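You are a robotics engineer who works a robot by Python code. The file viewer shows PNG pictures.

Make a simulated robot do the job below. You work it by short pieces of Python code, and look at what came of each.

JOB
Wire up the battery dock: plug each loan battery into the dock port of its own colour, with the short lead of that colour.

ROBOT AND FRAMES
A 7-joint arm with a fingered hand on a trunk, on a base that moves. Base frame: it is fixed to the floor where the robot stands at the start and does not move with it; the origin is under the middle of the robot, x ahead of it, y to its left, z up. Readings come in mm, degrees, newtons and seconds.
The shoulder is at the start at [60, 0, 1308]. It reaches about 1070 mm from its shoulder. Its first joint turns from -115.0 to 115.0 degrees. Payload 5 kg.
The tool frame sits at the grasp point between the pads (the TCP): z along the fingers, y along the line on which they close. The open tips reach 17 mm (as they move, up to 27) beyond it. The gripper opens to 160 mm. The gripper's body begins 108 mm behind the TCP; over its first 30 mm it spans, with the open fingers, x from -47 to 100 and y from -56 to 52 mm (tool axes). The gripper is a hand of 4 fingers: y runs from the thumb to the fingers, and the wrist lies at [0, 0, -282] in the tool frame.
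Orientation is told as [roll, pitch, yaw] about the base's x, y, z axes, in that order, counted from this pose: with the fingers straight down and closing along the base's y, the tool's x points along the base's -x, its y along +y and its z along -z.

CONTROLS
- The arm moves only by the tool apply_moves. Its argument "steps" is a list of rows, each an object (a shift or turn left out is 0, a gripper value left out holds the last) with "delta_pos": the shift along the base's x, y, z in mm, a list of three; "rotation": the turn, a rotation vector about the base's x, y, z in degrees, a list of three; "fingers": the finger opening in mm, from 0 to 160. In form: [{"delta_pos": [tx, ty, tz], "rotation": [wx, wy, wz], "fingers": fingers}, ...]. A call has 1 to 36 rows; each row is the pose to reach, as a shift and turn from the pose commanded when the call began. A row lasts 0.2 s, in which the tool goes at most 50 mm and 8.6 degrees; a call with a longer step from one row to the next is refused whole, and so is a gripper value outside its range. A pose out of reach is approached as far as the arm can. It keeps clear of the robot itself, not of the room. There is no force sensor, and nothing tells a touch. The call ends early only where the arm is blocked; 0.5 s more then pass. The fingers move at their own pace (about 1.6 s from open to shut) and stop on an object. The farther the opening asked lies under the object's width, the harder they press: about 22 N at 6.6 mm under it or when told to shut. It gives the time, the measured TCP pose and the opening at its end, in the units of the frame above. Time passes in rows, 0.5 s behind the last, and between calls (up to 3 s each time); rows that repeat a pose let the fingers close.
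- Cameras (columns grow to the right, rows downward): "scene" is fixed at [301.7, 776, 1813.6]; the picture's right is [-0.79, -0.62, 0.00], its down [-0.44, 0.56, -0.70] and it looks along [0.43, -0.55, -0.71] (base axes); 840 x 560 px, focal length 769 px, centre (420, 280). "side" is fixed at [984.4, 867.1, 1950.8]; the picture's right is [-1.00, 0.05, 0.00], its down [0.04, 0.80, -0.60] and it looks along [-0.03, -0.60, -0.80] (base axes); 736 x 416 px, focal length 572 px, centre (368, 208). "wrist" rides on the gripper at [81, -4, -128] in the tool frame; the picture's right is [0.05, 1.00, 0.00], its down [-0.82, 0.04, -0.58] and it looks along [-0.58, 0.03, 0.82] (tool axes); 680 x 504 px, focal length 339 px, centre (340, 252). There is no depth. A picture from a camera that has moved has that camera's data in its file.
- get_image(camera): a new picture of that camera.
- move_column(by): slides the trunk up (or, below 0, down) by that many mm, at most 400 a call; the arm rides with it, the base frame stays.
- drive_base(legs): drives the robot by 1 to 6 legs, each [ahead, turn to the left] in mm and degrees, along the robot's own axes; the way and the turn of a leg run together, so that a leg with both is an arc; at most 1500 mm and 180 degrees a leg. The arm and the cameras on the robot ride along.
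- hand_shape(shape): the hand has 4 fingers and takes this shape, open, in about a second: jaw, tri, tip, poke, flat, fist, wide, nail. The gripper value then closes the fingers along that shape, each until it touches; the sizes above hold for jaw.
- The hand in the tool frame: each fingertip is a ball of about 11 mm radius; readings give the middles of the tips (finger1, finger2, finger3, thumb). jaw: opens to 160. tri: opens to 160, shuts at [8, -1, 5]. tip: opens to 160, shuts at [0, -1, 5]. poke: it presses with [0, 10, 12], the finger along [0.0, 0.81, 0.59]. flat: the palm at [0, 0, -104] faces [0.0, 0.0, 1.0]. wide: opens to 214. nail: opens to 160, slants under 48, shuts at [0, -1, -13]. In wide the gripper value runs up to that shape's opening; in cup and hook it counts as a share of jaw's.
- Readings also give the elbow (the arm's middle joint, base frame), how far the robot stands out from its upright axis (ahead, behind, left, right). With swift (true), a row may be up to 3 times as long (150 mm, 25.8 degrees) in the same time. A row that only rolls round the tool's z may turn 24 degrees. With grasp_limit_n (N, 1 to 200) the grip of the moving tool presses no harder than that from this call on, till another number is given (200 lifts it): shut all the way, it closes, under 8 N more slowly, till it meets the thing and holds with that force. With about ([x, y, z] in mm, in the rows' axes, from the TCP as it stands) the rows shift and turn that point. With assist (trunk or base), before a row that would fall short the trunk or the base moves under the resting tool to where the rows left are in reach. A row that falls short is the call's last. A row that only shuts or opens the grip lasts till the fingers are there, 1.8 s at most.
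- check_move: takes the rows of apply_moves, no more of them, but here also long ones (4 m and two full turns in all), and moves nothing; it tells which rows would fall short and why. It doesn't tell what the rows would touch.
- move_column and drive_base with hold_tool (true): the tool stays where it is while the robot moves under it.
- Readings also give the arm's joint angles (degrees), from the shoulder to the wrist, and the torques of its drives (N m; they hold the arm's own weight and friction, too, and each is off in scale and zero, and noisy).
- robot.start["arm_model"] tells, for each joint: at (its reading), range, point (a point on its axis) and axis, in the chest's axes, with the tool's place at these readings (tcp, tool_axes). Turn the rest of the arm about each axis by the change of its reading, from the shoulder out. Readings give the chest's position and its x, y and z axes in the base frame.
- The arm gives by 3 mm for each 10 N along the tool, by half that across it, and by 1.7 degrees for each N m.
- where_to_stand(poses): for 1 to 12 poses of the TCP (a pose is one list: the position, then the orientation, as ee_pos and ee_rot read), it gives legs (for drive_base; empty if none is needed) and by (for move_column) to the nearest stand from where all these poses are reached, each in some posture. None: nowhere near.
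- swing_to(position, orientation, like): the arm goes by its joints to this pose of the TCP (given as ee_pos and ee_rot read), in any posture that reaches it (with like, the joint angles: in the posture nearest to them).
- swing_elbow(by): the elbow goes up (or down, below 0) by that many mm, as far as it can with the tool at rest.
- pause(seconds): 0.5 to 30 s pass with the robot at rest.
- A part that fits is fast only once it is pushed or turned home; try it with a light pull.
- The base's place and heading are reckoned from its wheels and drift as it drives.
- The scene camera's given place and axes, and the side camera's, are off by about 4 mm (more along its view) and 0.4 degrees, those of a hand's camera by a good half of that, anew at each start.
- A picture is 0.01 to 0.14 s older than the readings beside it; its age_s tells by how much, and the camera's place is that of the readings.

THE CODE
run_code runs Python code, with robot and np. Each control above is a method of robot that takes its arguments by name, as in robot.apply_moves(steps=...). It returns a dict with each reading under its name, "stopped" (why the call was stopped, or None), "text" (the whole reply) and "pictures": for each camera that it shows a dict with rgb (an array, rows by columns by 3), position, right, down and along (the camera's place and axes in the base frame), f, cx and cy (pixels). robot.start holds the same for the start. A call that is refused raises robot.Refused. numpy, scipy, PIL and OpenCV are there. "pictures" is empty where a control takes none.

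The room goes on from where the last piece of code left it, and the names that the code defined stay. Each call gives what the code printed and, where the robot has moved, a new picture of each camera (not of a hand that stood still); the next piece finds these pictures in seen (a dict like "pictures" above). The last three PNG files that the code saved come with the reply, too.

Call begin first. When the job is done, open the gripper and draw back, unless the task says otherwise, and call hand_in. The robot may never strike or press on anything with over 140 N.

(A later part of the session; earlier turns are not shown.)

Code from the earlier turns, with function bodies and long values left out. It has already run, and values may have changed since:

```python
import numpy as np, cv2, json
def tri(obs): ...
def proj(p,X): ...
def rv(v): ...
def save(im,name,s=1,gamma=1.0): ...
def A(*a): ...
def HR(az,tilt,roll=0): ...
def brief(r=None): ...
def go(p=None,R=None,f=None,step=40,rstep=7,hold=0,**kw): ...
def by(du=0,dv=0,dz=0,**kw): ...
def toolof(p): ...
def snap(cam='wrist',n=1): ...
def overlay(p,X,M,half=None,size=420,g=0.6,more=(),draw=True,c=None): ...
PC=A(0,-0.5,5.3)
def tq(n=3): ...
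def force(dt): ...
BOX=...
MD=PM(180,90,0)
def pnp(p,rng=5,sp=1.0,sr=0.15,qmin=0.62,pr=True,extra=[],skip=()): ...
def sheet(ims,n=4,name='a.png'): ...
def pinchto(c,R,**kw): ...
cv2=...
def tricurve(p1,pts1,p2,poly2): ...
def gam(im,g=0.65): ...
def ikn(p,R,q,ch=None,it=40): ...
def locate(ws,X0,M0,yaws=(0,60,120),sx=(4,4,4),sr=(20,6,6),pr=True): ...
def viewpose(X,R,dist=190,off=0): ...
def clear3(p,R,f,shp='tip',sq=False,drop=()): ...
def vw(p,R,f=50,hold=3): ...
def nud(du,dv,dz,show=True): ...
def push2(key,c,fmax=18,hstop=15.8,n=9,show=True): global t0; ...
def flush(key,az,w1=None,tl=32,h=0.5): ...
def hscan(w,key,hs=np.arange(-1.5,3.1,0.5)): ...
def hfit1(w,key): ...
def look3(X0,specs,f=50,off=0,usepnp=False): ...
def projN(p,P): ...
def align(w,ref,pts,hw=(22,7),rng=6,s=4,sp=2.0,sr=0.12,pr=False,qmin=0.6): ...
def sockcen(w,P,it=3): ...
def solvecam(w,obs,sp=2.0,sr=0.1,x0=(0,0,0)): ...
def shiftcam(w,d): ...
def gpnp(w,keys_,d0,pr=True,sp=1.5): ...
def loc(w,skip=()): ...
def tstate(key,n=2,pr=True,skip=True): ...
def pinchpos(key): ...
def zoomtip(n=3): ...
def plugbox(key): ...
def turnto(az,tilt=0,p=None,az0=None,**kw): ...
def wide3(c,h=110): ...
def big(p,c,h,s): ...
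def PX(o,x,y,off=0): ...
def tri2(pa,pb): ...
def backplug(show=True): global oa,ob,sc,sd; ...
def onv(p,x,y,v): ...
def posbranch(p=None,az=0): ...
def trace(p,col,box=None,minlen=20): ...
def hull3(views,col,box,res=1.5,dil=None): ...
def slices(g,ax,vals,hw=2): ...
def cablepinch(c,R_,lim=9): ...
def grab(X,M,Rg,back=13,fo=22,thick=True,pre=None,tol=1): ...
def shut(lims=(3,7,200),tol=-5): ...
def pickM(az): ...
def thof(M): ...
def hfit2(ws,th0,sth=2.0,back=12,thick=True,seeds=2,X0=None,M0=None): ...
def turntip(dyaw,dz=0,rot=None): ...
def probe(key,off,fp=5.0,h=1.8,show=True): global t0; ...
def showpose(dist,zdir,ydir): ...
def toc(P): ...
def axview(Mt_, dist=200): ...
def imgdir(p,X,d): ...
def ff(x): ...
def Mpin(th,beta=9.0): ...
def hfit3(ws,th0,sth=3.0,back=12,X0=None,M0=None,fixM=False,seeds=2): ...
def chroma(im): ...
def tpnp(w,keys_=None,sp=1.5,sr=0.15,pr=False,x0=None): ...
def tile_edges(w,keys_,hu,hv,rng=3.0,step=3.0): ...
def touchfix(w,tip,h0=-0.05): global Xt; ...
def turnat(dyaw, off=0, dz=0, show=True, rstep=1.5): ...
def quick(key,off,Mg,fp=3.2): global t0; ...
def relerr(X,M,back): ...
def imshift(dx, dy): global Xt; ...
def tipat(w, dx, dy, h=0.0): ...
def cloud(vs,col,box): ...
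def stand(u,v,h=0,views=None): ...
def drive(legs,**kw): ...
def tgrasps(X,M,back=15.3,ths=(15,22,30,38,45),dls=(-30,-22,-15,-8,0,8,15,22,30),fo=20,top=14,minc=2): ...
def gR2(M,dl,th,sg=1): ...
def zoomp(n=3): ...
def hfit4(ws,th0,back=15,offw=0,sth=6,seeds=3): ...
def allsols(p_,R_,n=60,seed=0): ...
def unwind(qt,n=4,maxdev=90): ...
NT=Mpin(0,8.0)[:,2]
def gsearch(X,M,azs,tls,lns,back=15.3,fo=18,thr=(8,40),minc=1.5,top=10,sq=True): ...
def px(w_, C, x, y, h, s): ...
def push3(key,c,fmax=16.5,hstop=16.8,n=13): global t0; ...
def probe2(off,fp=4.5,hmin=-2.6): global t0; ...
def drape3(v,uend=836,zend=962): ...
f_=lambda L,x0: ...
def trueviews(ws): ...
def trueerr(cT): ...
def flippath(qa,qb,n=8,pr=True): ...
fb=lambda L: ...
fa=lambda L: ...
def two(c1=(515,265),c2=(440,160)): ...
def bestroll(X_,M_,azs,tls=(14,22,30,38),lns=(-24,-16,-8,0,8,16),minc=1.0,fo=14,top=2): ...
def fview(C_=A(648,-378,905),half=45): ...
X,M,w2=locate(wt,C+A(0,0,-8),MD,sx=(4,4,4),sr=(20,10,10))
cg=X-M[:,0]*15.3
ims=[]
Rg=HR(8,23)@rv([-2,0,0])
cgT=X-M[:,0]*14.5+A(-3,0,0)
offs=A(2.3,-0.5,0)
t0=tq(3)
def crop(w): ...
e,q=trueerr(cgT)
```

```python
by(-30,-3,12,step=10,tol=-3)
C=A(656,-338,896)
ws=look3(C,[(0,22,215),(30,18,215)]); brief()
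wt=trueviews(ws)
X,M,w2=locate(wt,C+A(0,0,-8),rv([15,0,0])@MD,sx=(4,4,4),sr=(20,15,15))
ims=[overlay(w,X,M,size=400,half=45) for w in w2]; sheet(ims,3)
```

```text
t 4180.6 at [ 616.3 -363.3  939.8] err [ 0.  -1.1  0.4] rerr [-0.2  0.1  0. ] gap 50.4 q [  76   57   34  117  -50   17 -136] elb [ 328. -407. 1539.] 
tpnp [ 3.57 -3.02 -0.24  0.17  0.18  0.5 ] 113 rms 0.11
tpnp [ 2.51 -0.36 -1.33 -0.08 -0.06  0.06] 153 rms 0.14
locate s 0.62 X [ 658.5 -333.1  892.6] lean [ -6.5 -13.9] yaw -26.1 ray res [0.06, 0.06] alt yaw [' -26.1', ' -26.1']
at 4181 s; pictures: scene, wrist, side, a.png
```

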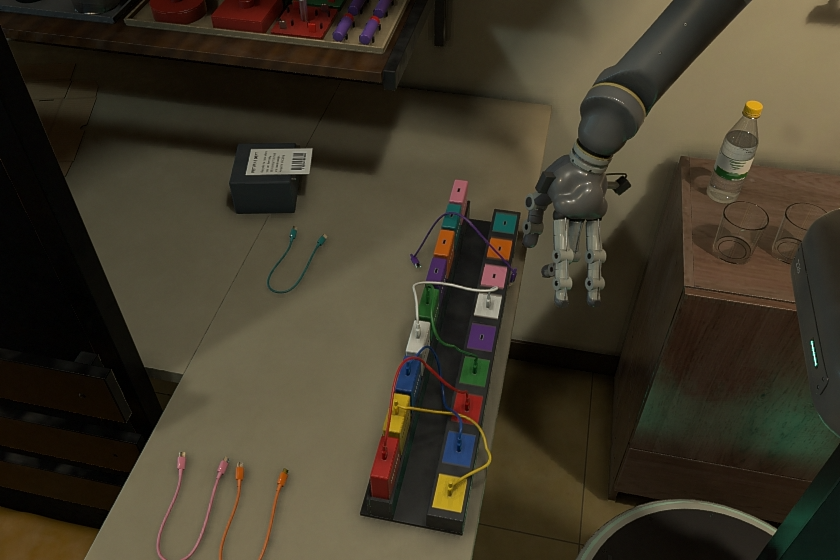

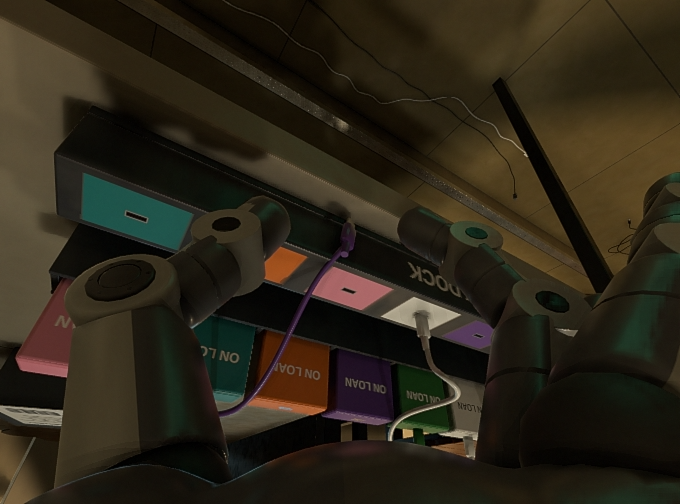

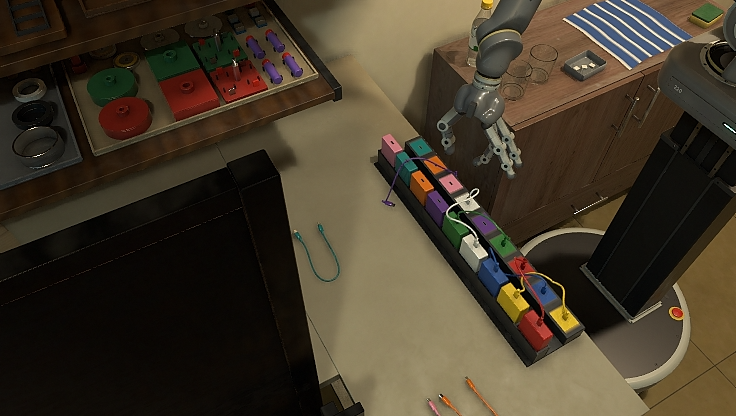

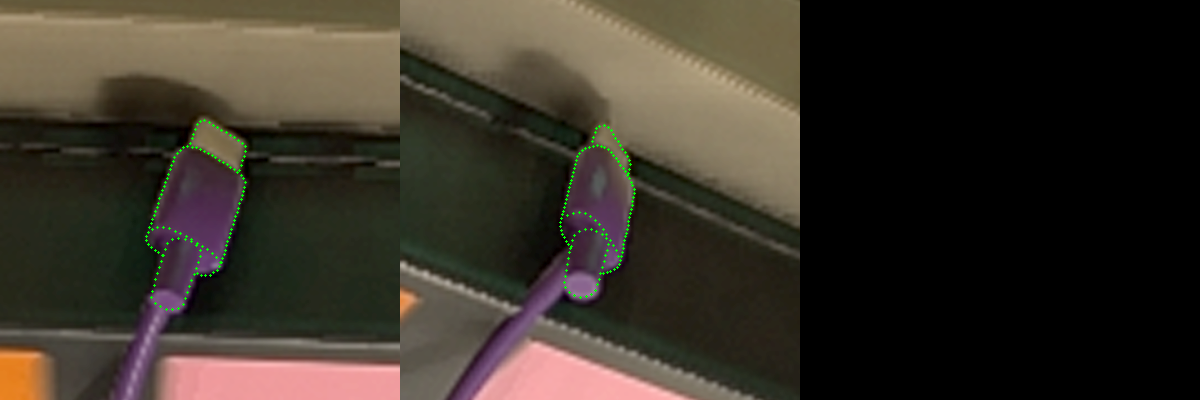

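```python
go(A(600,-370,1010),HR(15,15),step=20); go(A(690,-350,1080),HR(0,-5),f=60,step=25,hold=3); wa=trueviews([snap('wrist',3)])[0]
go(A(680,-410,1060),HR(25,28),step=20,hold=3); wb=trueviews([snap('wrist',3)])[0]; brief()
save(np.hstack([gam(wa['rgb']),gam(wb['rgb'])]),'a.png')
```

```text
tpnp [ 3.92 -0.11  0.04  0.   -0.01  0.14] 267 rms 0.12
tpnp [ 1.62 -1.44 -0.91 -0.09 -0.14  0.11] 233 rms 0.11
t 4185.8 at [ 679.4 -409.2 1060.5] err [-0.6  0.8  0.5] rerr [ 0.3 -0.1 -0. ] gap 59.8 q [  90   55   52  110  -36   30 -153] elb [ 260. -407. 1559.]
at 4186 s; pictures: scene, wrist, side, a.png
```

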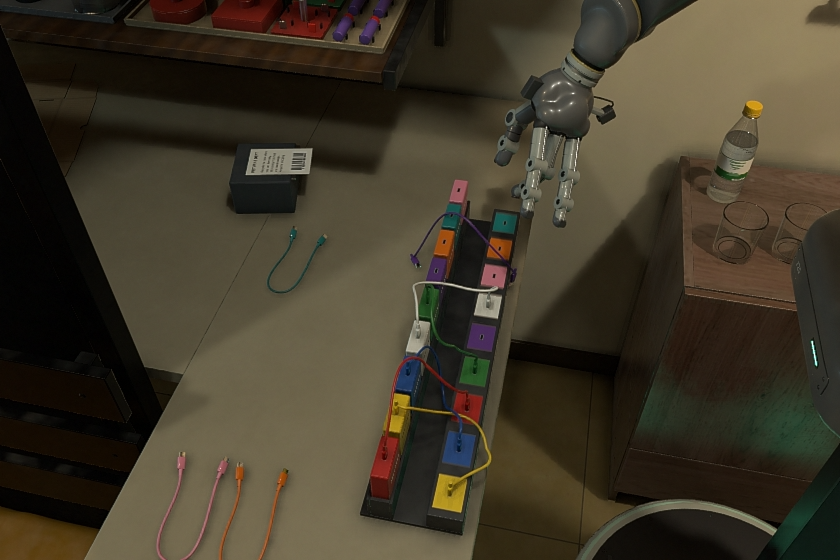

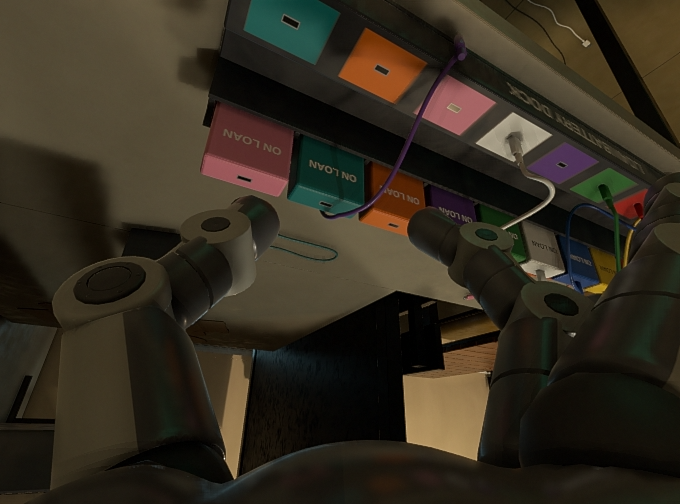

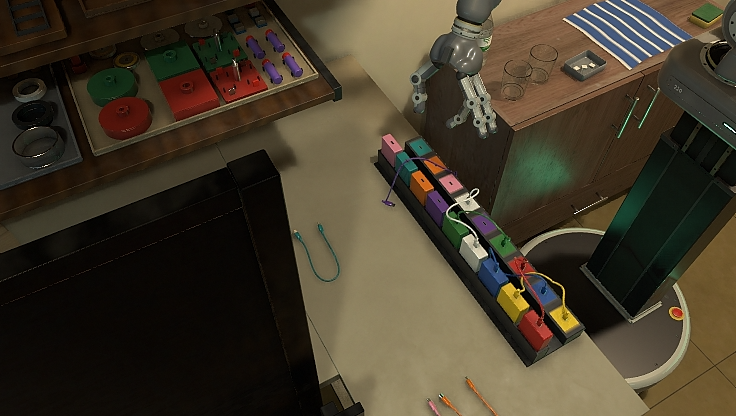

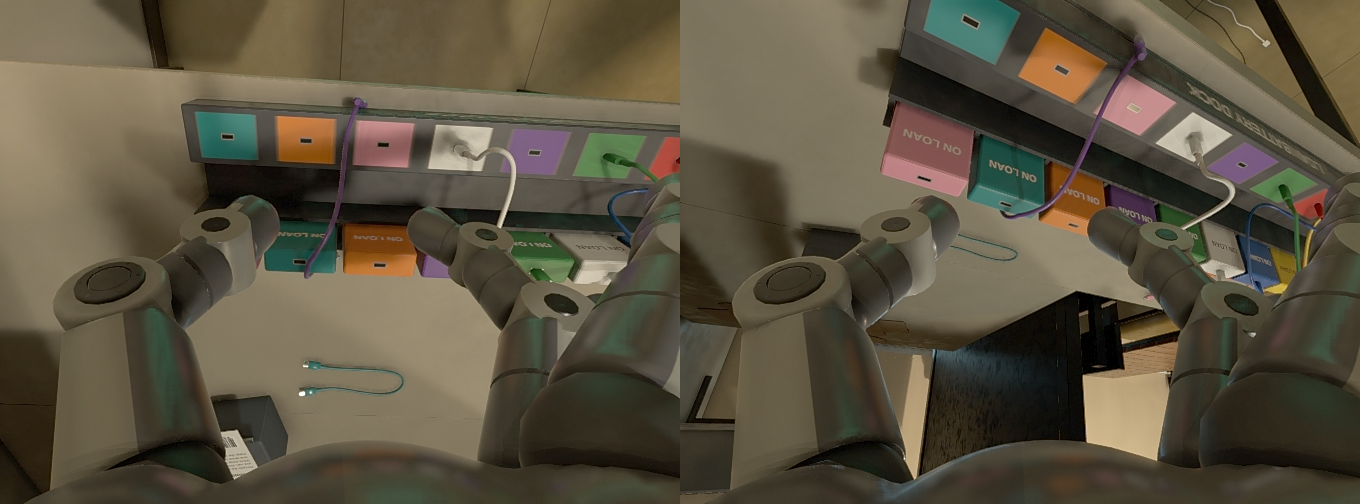

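```python
Pp=tricurve(wa,[(348,135),(344,165),(340,200),(333,225),(322,246),(313,262)],wb,[(452,62),(428,100),(408,142),(392,175),(376,200),(360,210),(340,215),(326,214)])
c=Pp[3]*0.6+Pp[4]*0.4+A(0.5,0,-3.5); print(c)
Rc=rv([8,0,0])@HR(-15,-10); print(clear3(c-Rc@PC,Rc,22),clear3(c-Rc@PC,Rc,0,sq=True))
go(A(730,-370,1070),HR(-5,-5),f=24,step=20)
ims=[]
cablepinch(c,Rc,lim=6); w=snap('wrist',2); ims.append(gam(cv2.resize(w['rgb'][150:300,270:420],(330,330))))
Rc=rv([8,0,0])@HR(0,-12)
pinchto(A(728,-366,1020),Rc,step=6,hold=1,tol=0); w=fview(A(655,-360,920),60)
pinchto(A(700,-378,1025),Rc,step=6,hold=1,tol=0); w=fview(A(645,-370,920),60)
pinchto(A(684,-384,1015),Rc,step=6,hold=3,tol=0); w=fview(A(635,-380,910),60)
sheet(ims,4); s,d_,im=two((475,245),(420,170)); save(im,'b.png')
```

```text
(348, 135) [ 678.9 -345.3  929.8] 0.06
(344, 165) [ 698.4 -347.7  948. ] 0.03
(340, 200) [ 720.  -349.9  968.5] 0.02
(333, 225) [ 734.3 -354.5  983.7] 0.09
(322, 246) [ 749.  -362.2  990.7] 0.02
(313, 262) [ 765.8 -369.1  987.5] 0.1
[ 740.7  -357.55  982.99]
(5.5, 'f2', 'bats') (6.2, 'f3s', 'bats')
gap 0.0
at 4201 s; pictures: scene, wrist, side, a.png, b.png
```

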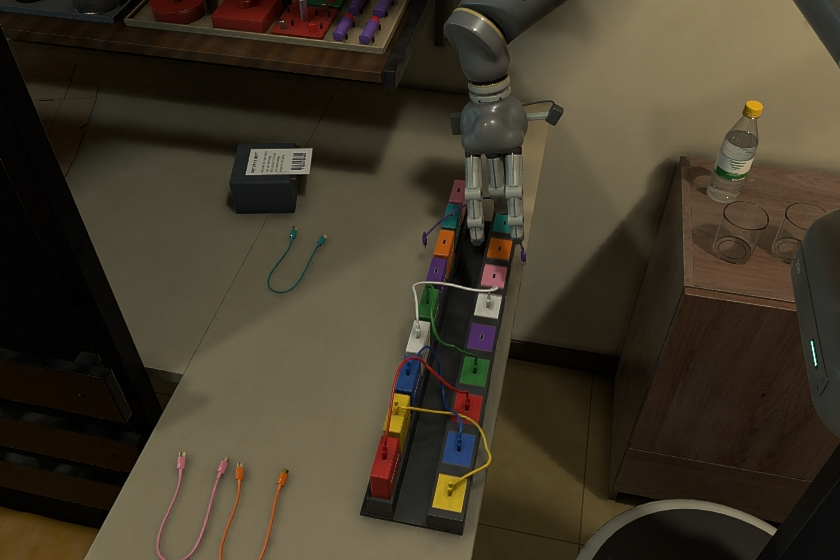

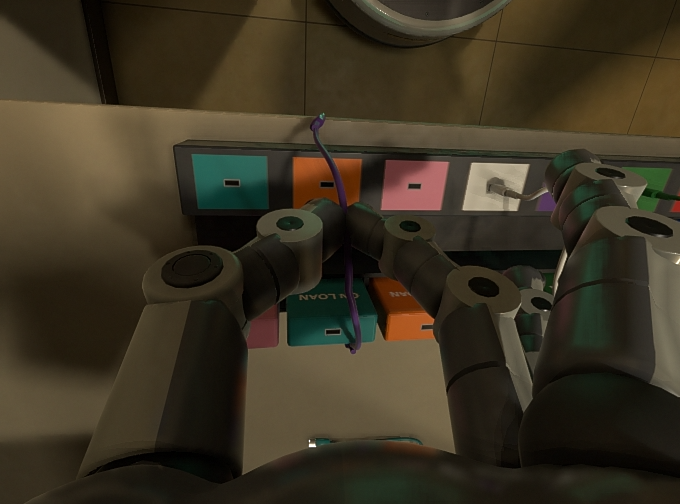

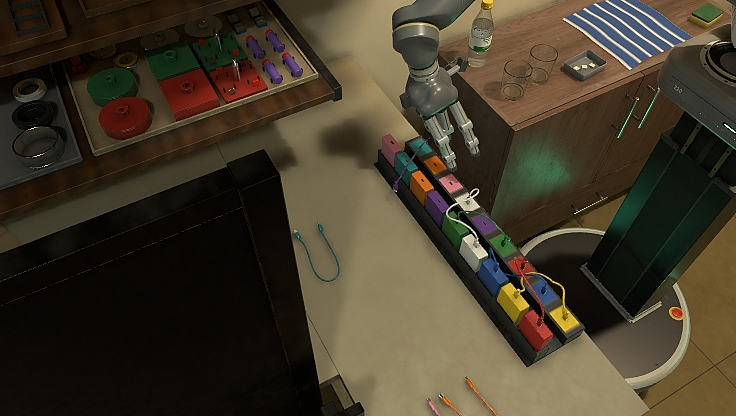

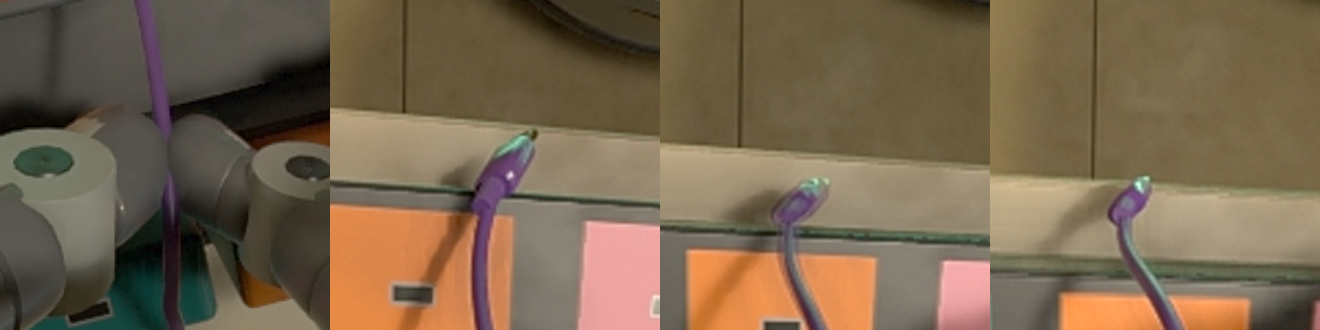

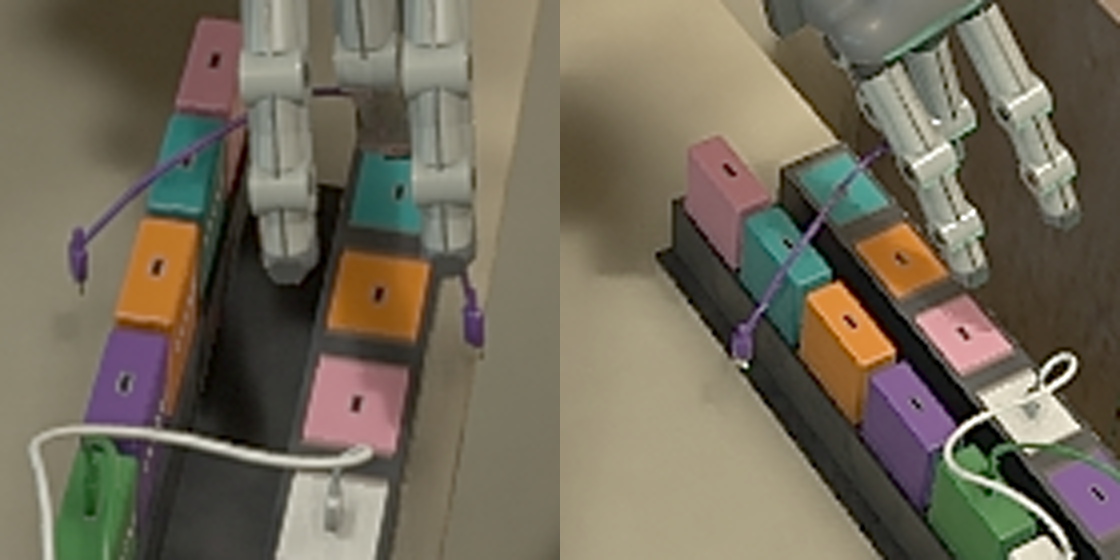

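```python
ims=[]
for c in (A(673,-386,1010),A(674,-386,990),A(680,-386,972),A(697,-386,968)):
    print(clear3(c-Rc@PC,Rc,0,sq=True)); pinchto(c,Rc,step=6,hold=2,tol=0); w=fview(A(638,-384,885),60)
sheet(ims,4); s,d_,im=two((475,245),(420,170)); save(im,'b.png')
```

```text
(50.0, 'f3snail', 'archW3')
(38.9, 'f3snail', 'archW2')
(29.4, 'f3nail', 'archW4')
(21.9, 'f3s', 'bats')
at 4207 s; pictures: scene, wrist, side, a.png, b.png
```

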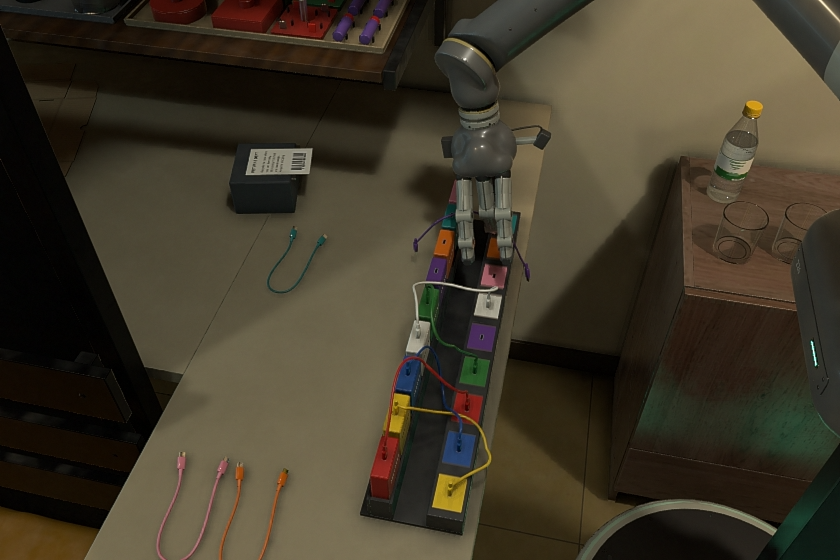

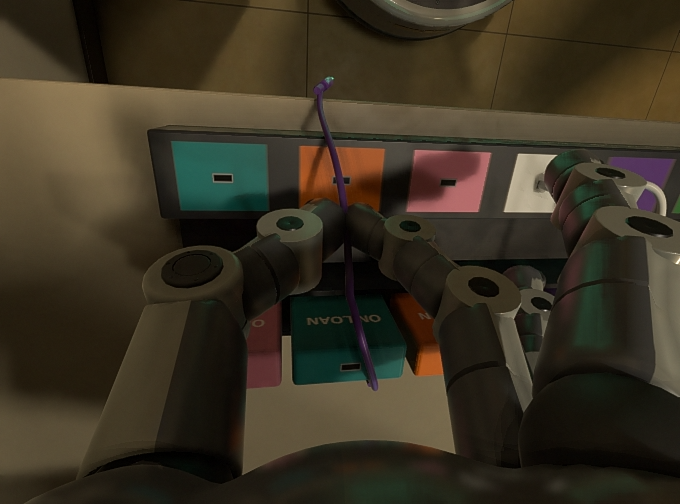

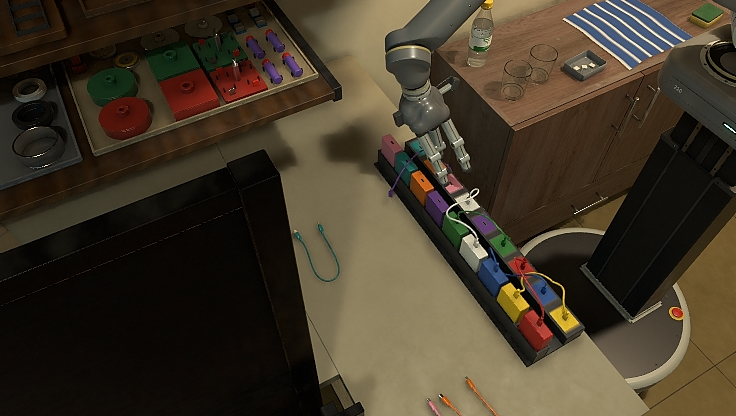

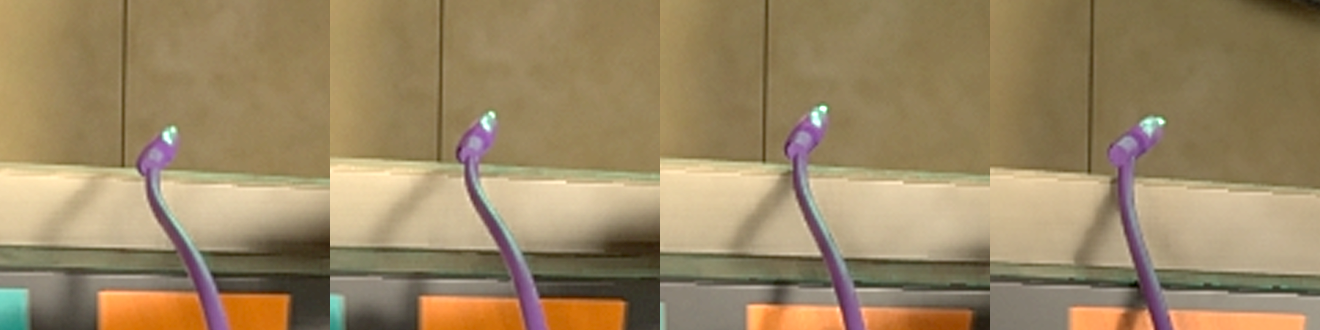

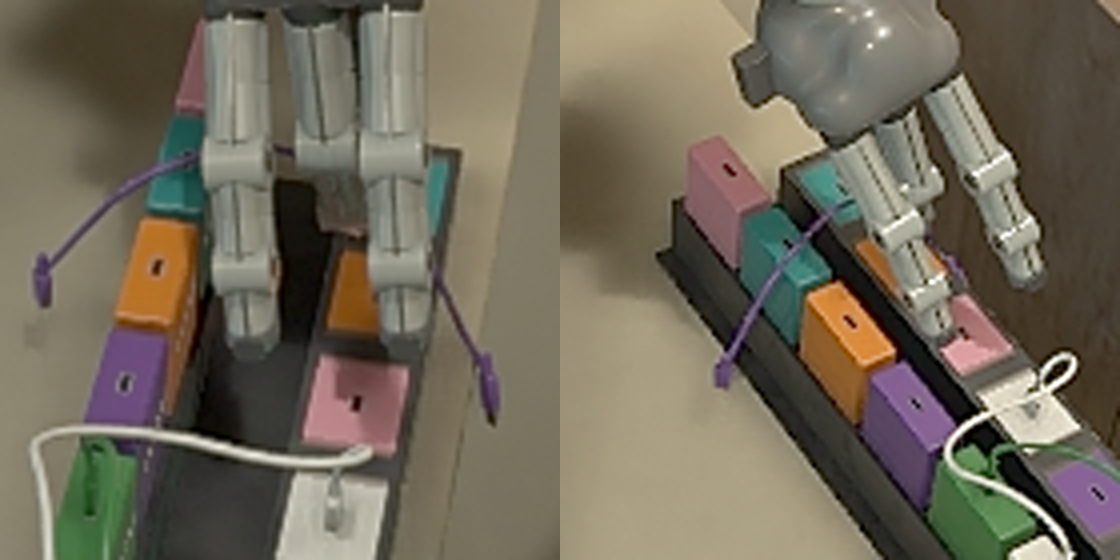

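```python
c=A(686,-386,956); print(clear3(c-Rc@PC,Rc,22)); pinchto(c,Rc,step=5,hold=2,tol=0)
s,d_,im0=two((475,245),(420,170))
go(f=8,hold=3,tol=0); go(f=22,hold=3,tol=0,grasp_limit_n=200); by(0,0,80,step=10,tol=0,hold=2)
go(A(680,-380,1110),HR(0,-5),f=50,step=20,hold=3)
s,d_,im=two((475,245),(420,170)); save(np.vstack([im0,im]),'b.png')
```

```text
(18.7, 'thnail', 'bar')
at 4215 s; pictures: scene, wrist, side, b.png
```

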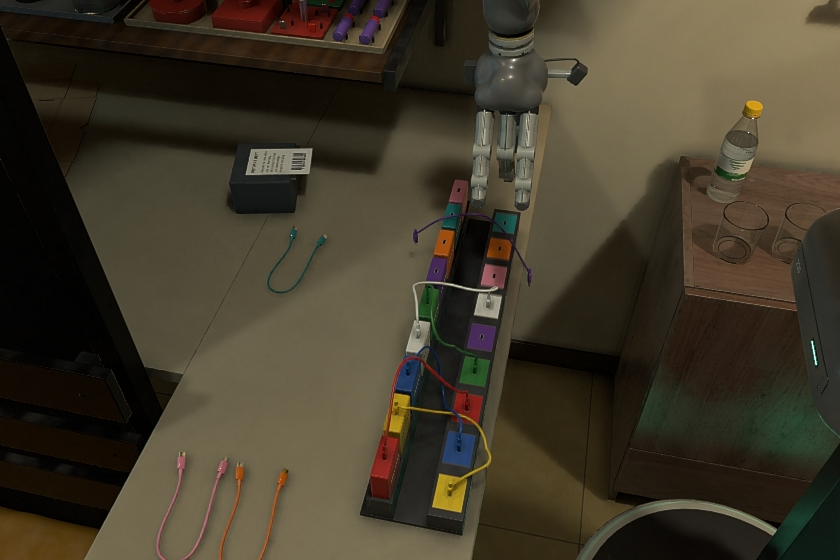

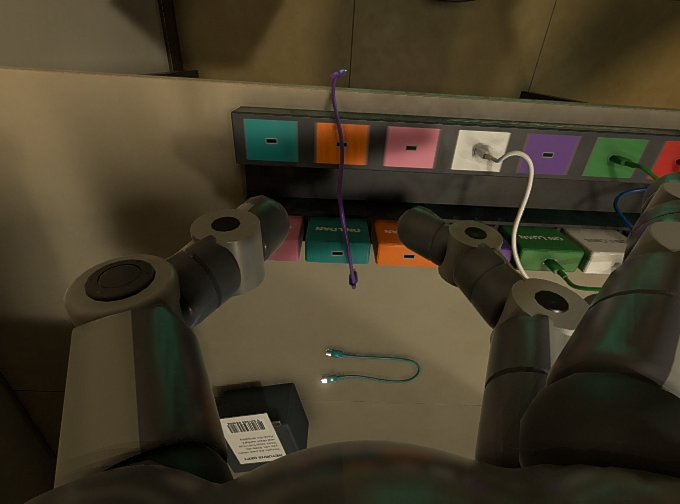

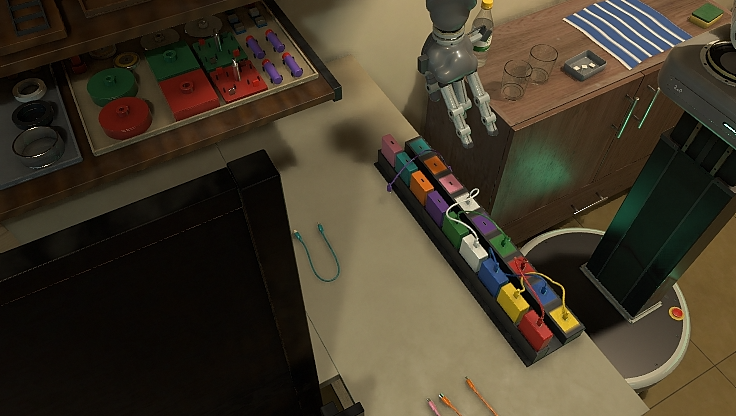

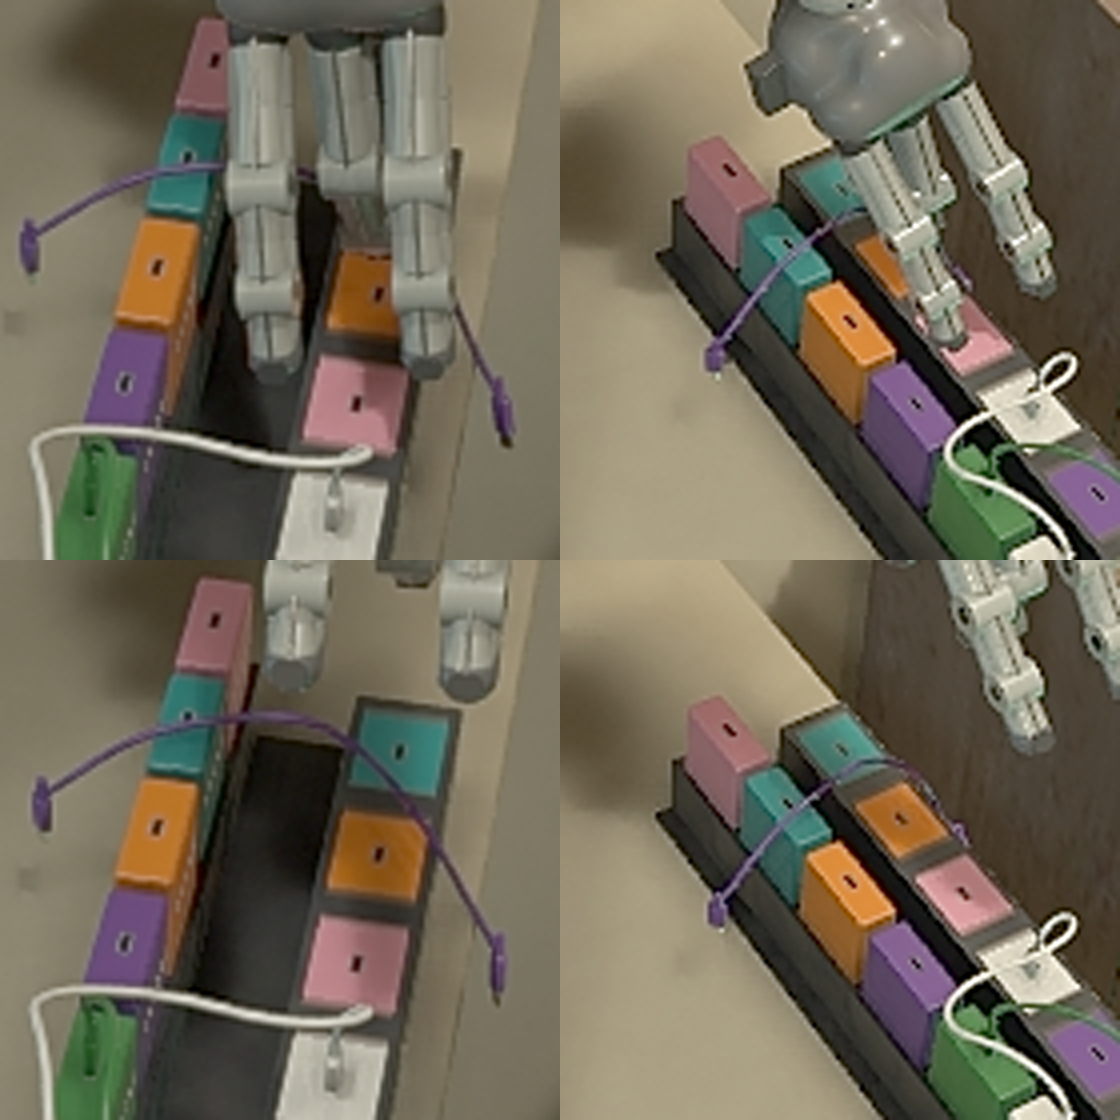

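```python
Cb,rs=tri([(s,415,236),(d_,389,188)]); print(Cb,rs)
Cb=Cb+A(0,0,-3)
specs=[(-20,-5,260),(-60,10,250),(-90,15,230),(-120,20,220)]
for az,tl,dd in specs:
    R_=HR(az,tl); p_=viewpose(Cb,R_,dd); print(az,tl,np.round(p_),clear3(p_,R_,50),ikn(p_,R_,[35,60,10,70,-30,57,-122-az])[1].round(2))
for az,tl,dd,of in [(-20,-5,230,-20),(-60,5,230,-15),(-90,5,215,-12),(-120,10,215,-10),(-150,10,215,0)]:
    R_=HR(az,tl); p_=viewpose(Cb,R_,dd,off=of); print(az,tl,of,np.round(p_),clear3(p_,R_,50),ikn(p_,R_,[35,60,10,70,-30,57,-122-az])[1].round(2))
```

```text
[ 830.32 -359.43  938.09] [0.34, 0.34]
-20 -5 [ 786. -346. 1034.] (33.2, 'f1nail', 'archG2') 0.0
-60 10 [ 797. -306. 1011.] (10.8, 'thnail', 'bats') 0.0
-90 15 [ 829. -304.  991.] (-0.9, 'th', 'bats') 0.0
-120 20 [ 855. -314.  980.] (24.8, 'th', 'bats') 0.0
-20 -5 -20 [ 739. -328.  959.] (-9.5, 'f2', 'bats') 0.0
-60 5 -15 [ 785. -284.  958.] (-4.5, 'th', 'bats') 0.0
-90 5 -12 [ 829. -291.  958.] (-13.9, 'th', 'bats') 0.0
-120 10 -10 [ 862. -302.  957.] (23.8, 'th', 'bats') 0.0
-150 10 0 [ 864. -338.  985.] (48.9, 'th', 'bats') 0.0
at 4215 s; pictures: none, as the robot has not moved
```

```python
go(A(780,-330,1090),HR(-45,8),step=25)
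ws=look3(Cb,[(-78,12,250),(-115,20,220),(-155,15,215)]); brief()
wt=trueviews(ws)
for w in ws: w['mask']=None
X,M,w2=locate(ws,Cb+A(0,0,-8),MD,sx=(6,6,6),sr=(20,12,12))
ims=[overlay(w,X,M,size=400,half=45) for w in w2]; sheet(ims,3)
```

```text
skip -115 20 would touch (2.9, 'thnail', 'bats') at row 1 [ 827. -301.  999.]
t 4221.7 at [ 870.1 -339.8  978.9] err [ 0.2 -0.  -2. ] rerr [-0.2  0.  -0. ] gap 50.2 q [ 13  76 -14  45 -21  84  22] elb [ 599. -175. 1412.] 
tpnp [ 1.45 -1.36 -0.38  0.04  0.05  0.08] 131 rms 0.07
tpnp [-2.12  4.4  -5.75 -0.04 -0.04 -0.05] 8 rms 0.69
locate s 0.62 X [ 826.8 -357.4  928.8] lean [0.1 0.8] yaw 38.0 ray res [0.49, 0.49] alt yaw [' 38.0', ' 38.0']
at 4222 s; pictures: scene, wrist, side, a.png
```

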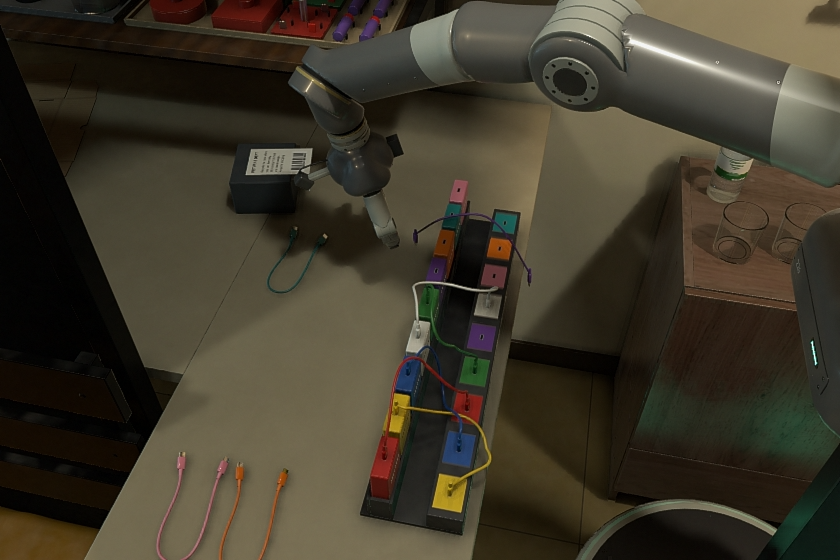

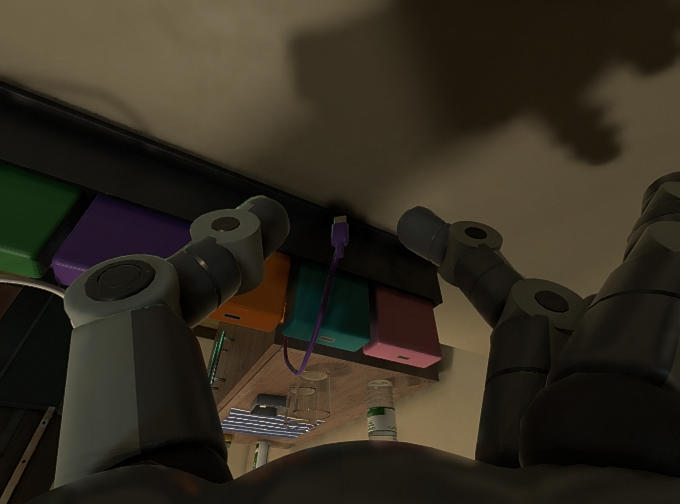

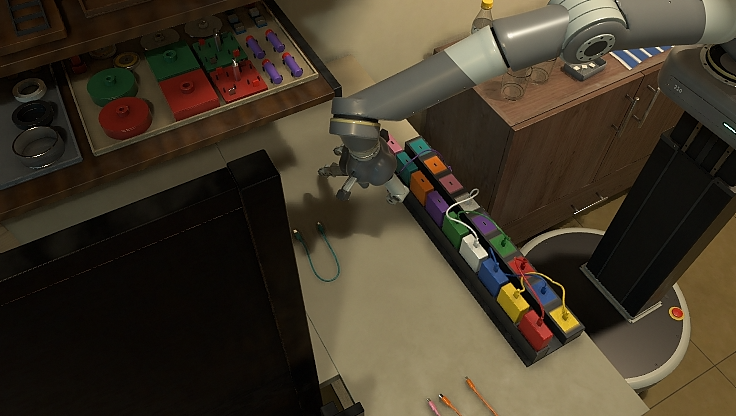

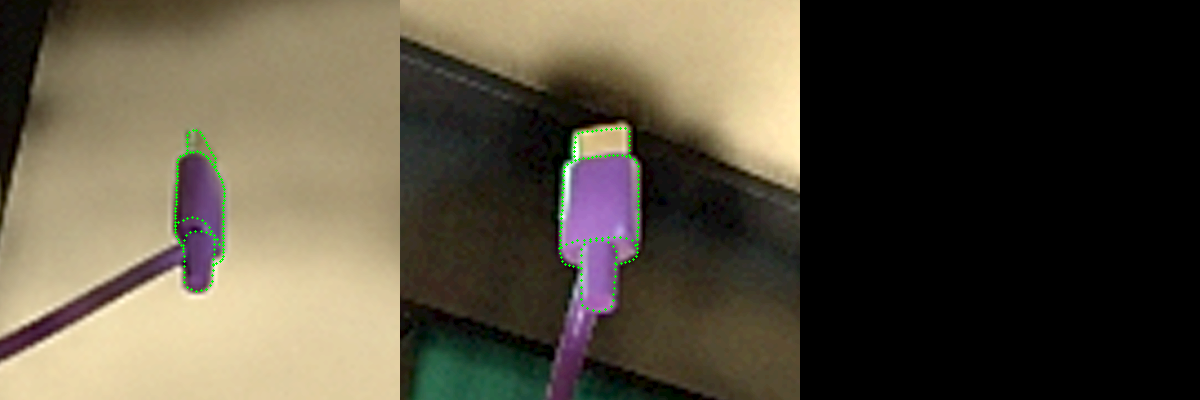

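```python
def dotcable(name,pts,r=1.6,ds=4,skip=0):
    for k in [k for k in BOX if k.startswith(name)]: BOX.pop(k)
    pts=np.array(pts,float); L=np.r_[0,np.cumsum(np.linalg.norm(np.diff(pts,axis=0),axis=1))]
    for i,s_ in enumerate(np.arange(skip,L[-1],ds)):
        c=[np.interp(s_,L,pts[:,k]) for k in range(3)]; BOX['%s%d'%(name,i)]=(c[0]-r,c[0]+r,c[1]-r,c[1]+r,c[2]-r,c[2]+r)
def rmbox(name):
    for k in [k for k in BOX if k.startswith(name)]: BOX.pop(k)
Pb=X-16*M[:,0]
q0w=ws[0]; u0=np.array(proj(q0w,Pb)).ravel()[:2]
Pp=tricurve(ws[1],[(330,280),(322,312),(313,343),(303,370)],q0w,[tuple(u0),(u0[0]-44,u0[1]+24),(u0[0]-80,u0[1]+38),(u0[0]-130,u0[1]+45)])
dotcable('tmpc',np.vstack([Pb,Pp[:3],[782,-365,981],[740,-378,990]]),skip=14)
Rs=gsearch(X,M,range(-60,-15,4),range(8,26,4),range(-16,9,4),thr=(10,24),minc=1.5,fo=16,top=8)
save(gam(q0w['rgb']),'w.png')
```

```text
(330, 280) [ 809.6 -359.9  960.6] 0.05
(322, 312) [ 792.9 -363.   974.2] 0.05
(313, 343) [ 770.7 -367.5  985.3] 0.01
(303, 370) [ 750.5 -368.8  994.9] 1.86
0 az -24 tl 12 ln -4 th 12 side -3 roll 27 (3.3, 'th', 'bats') (1.0, 'th', 'tmpc0') [ 43.  61.  23.  88. -42.  29. -77.] 0.0
1 az -20 tl 20 ln 0 th 20 side -7 roll 29 (1.7, 'th', 'bats') (0.6, 'th', 'tmpc0') [ 37.  57.  15.  96. -51.  13. -59.] 0.0
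2 az -20 tl 16 ln 0 th 16 side -7 roll 30 (4.5, 'th', 'bats') (0.8, 'th', 'tmpc0') [ 39.  58.  18.  92. -46.  22. -69.] 0.0
3 az -20 tl 16 ln -4 th 16 side -3 roll 31 (3.2, 'th', 'bats') (1.5, 'th', 'tmpc0') [ 45.  60.  24.  92. -46.  23. -74.] 0.0
4 az -20 tl 12 ln -4 th 12 side -3 roll 31 (5.9, 'th', 'tmpc0') (1.7, 'th', 'tmpc0') [ 45.  61.  25.  88. -43.  30. -82.] 0.0
5 az -20 tl 12 ln 0 th 12 side -7 roll 30 (5.1, 'th', 'tmpc0') (1.0, 'th', 'tmpc0') [ 39.  60.  19.  88. -43.  29. -77.] 0.0
6 az -20 tl 12 ln -8 th 12 side 1 roll 32 (3.4, 'th', 'bats') (2.4, 'th', 'tmpc0') [ 50.  63.  30.  87. -43.  32. -87.] 0.0
7 az -16 tl 20 ln 0 th 20 side -7 roll 33 (4.0, 'th', 'bats') (1.2, 'th', 'tmpc0') [ 40.  57.  18.  96. -53.  14. -64.] 0.0
at 4222 s; pictures: w.png
```

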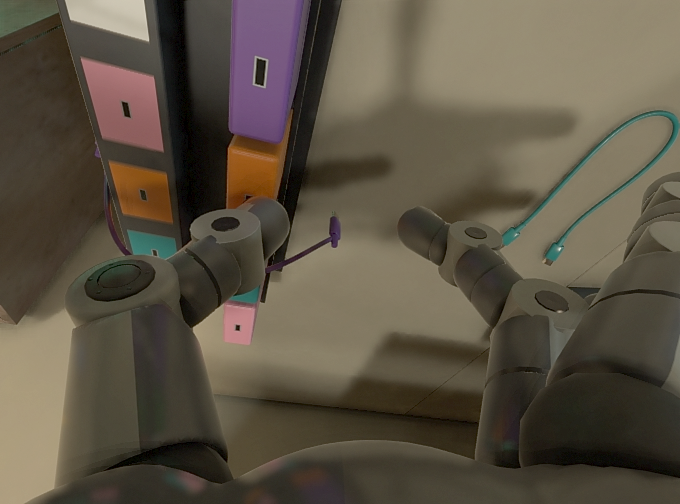

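```python
ims=[]
go(A(865,-335,1080),HR(-150,10),step=20); turnto(-22,10,p=A(815,-350,1060)); brief()
Rg=HR(-23,15)@rv([-2,0,0]); cg=X-M[:,0]*15.0
pinchto(cg+A(4,0,60),Rg,f=17,hold=3); w=snap('wrist',2); q=trueviews([w])[0]; ims.append(overlay(w,X,M,size=400,half=45))
pinchto(cg+A(3,0,28),Rg,hold=3,step=8,tol=0); w=snap('wrist',2); ims.append(overlay(w,X,M,size=400,half=45)); sheet(ims,3); brief()
```

```text
every row is in reach
every row is in reach
t 4228.3 at [ 817.2 -351.1 1061.2] err [ 2.2 -1.1  1.2] rerr [-0.1 -0.1  0. ] gap 50.2 q [ 40  48  21  92 -36  41 -85] elb [ 476. -265. 1593.] 
t 4231.5 at [ 829.3 -356.7  976.9] err [ 0.6 -0.3 -0.1] rerr [-0.2 -0.1  0. ] gap 17.8 q [ 39  56  18  92 -36  25 -77] elb [ 505. -283. 1548.]
at 4232 s; pictures: scene, wrist, side, a.png
```

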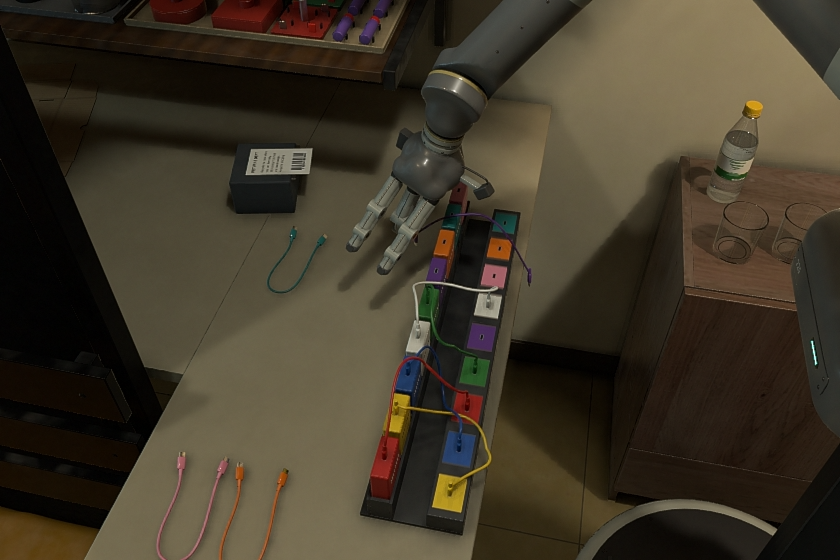

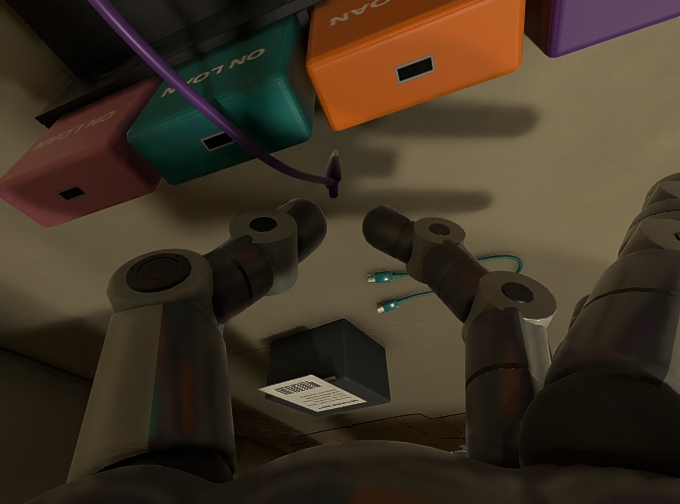

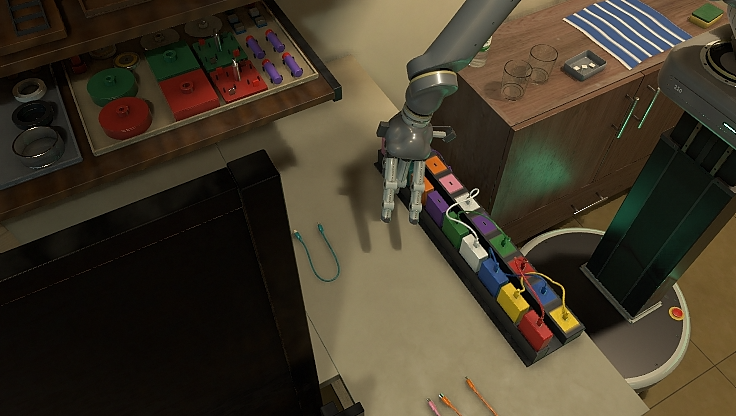

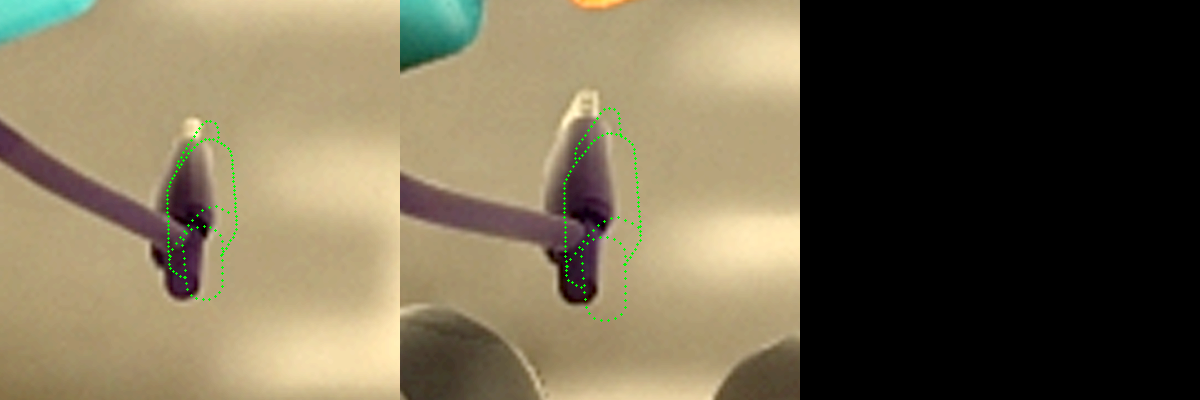

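```python
wn=snap('wrist',3)
vs=[wt[0],pnp(pnp(ws[1],rng=10,sp=5,pr=False)),pnp(pnp(wn,rng=10,sp=5,pr=False))]
for w in vs: w['mask']=None
X2,M2,w2=locate(vs,X+A(1,-1.5,0),M,yaws=(0,-20),sx=(2,2,2),sr=(10,4,4))
ims=[overlay(w,X2,M2,size=330,half=45) for w in vs]
print('offset now',np.round(vs[2]['position']-wn['position'],1))
sheet(ims,3)
```

```text
pnp [-0.01 -0.01  0.    0.01  0.    0.01] n 2 good 2 med 0.00
pnp [-0.05 -0.09  0.1   0.03  0.    0.02] n 3 good 3 med 0.08
locate s 0.58 X [ 829.4 -360.   925.9] lean [-1.4 -0.7] yaw 45.1 ray res [0.39, 0.18, 0.31] alt yaw [' 45.1', ' 45.1']
offset now [ 4.3  0.4 -1.1]
at 4232 s; pictures: a.png
```

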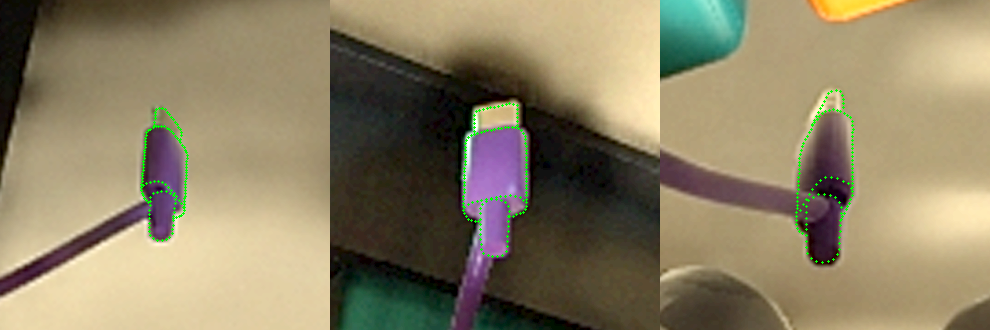

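```python
ims=[]
offs=vs[2]['position']-wn['position']; X=X2-offs; M=M2; cg=X-M[:,0]*15.0
rmbox('tmpc'); t0=tq(3)
print(clear3(cg+offs-Rg@PC,Rg,17))
pinchto(cg+A(1,0,12),Rg,hold=2,step=8,tol=-3); w=snap('wrist',2); ims.append(overlay(w,X,M,size=400,half=45))
pinchto(cg,Rg,hold=3,step=5,tol=-4); print(np.round(force(tq(3)-t0),1)); e,w,Xn=relerr(X,M,15.0); ims.append(overlay(w,X,M,size=400,half=45))
q=pnp(pnp(w,rng=10,sp=5,pr=False)); tp,tR=toolof(q); print('true err',np.round(X2-M[:,0]*15-(tp+tR@PC),1))
sheet(ims,3)
```

```text
(2.9, 'th', 'bats')
[ 0.6 -0.1 -0.5]
rel err [0.2 0.5 1. ]
pnp [ 0.01 -0.   -0.01 -0.    0.    0.  ] n 2 good 2 med 0.00
true err [ 1.3 -0.4 -1.1]
at 4236 s; pictures: scene, wrist, side, a.png
```

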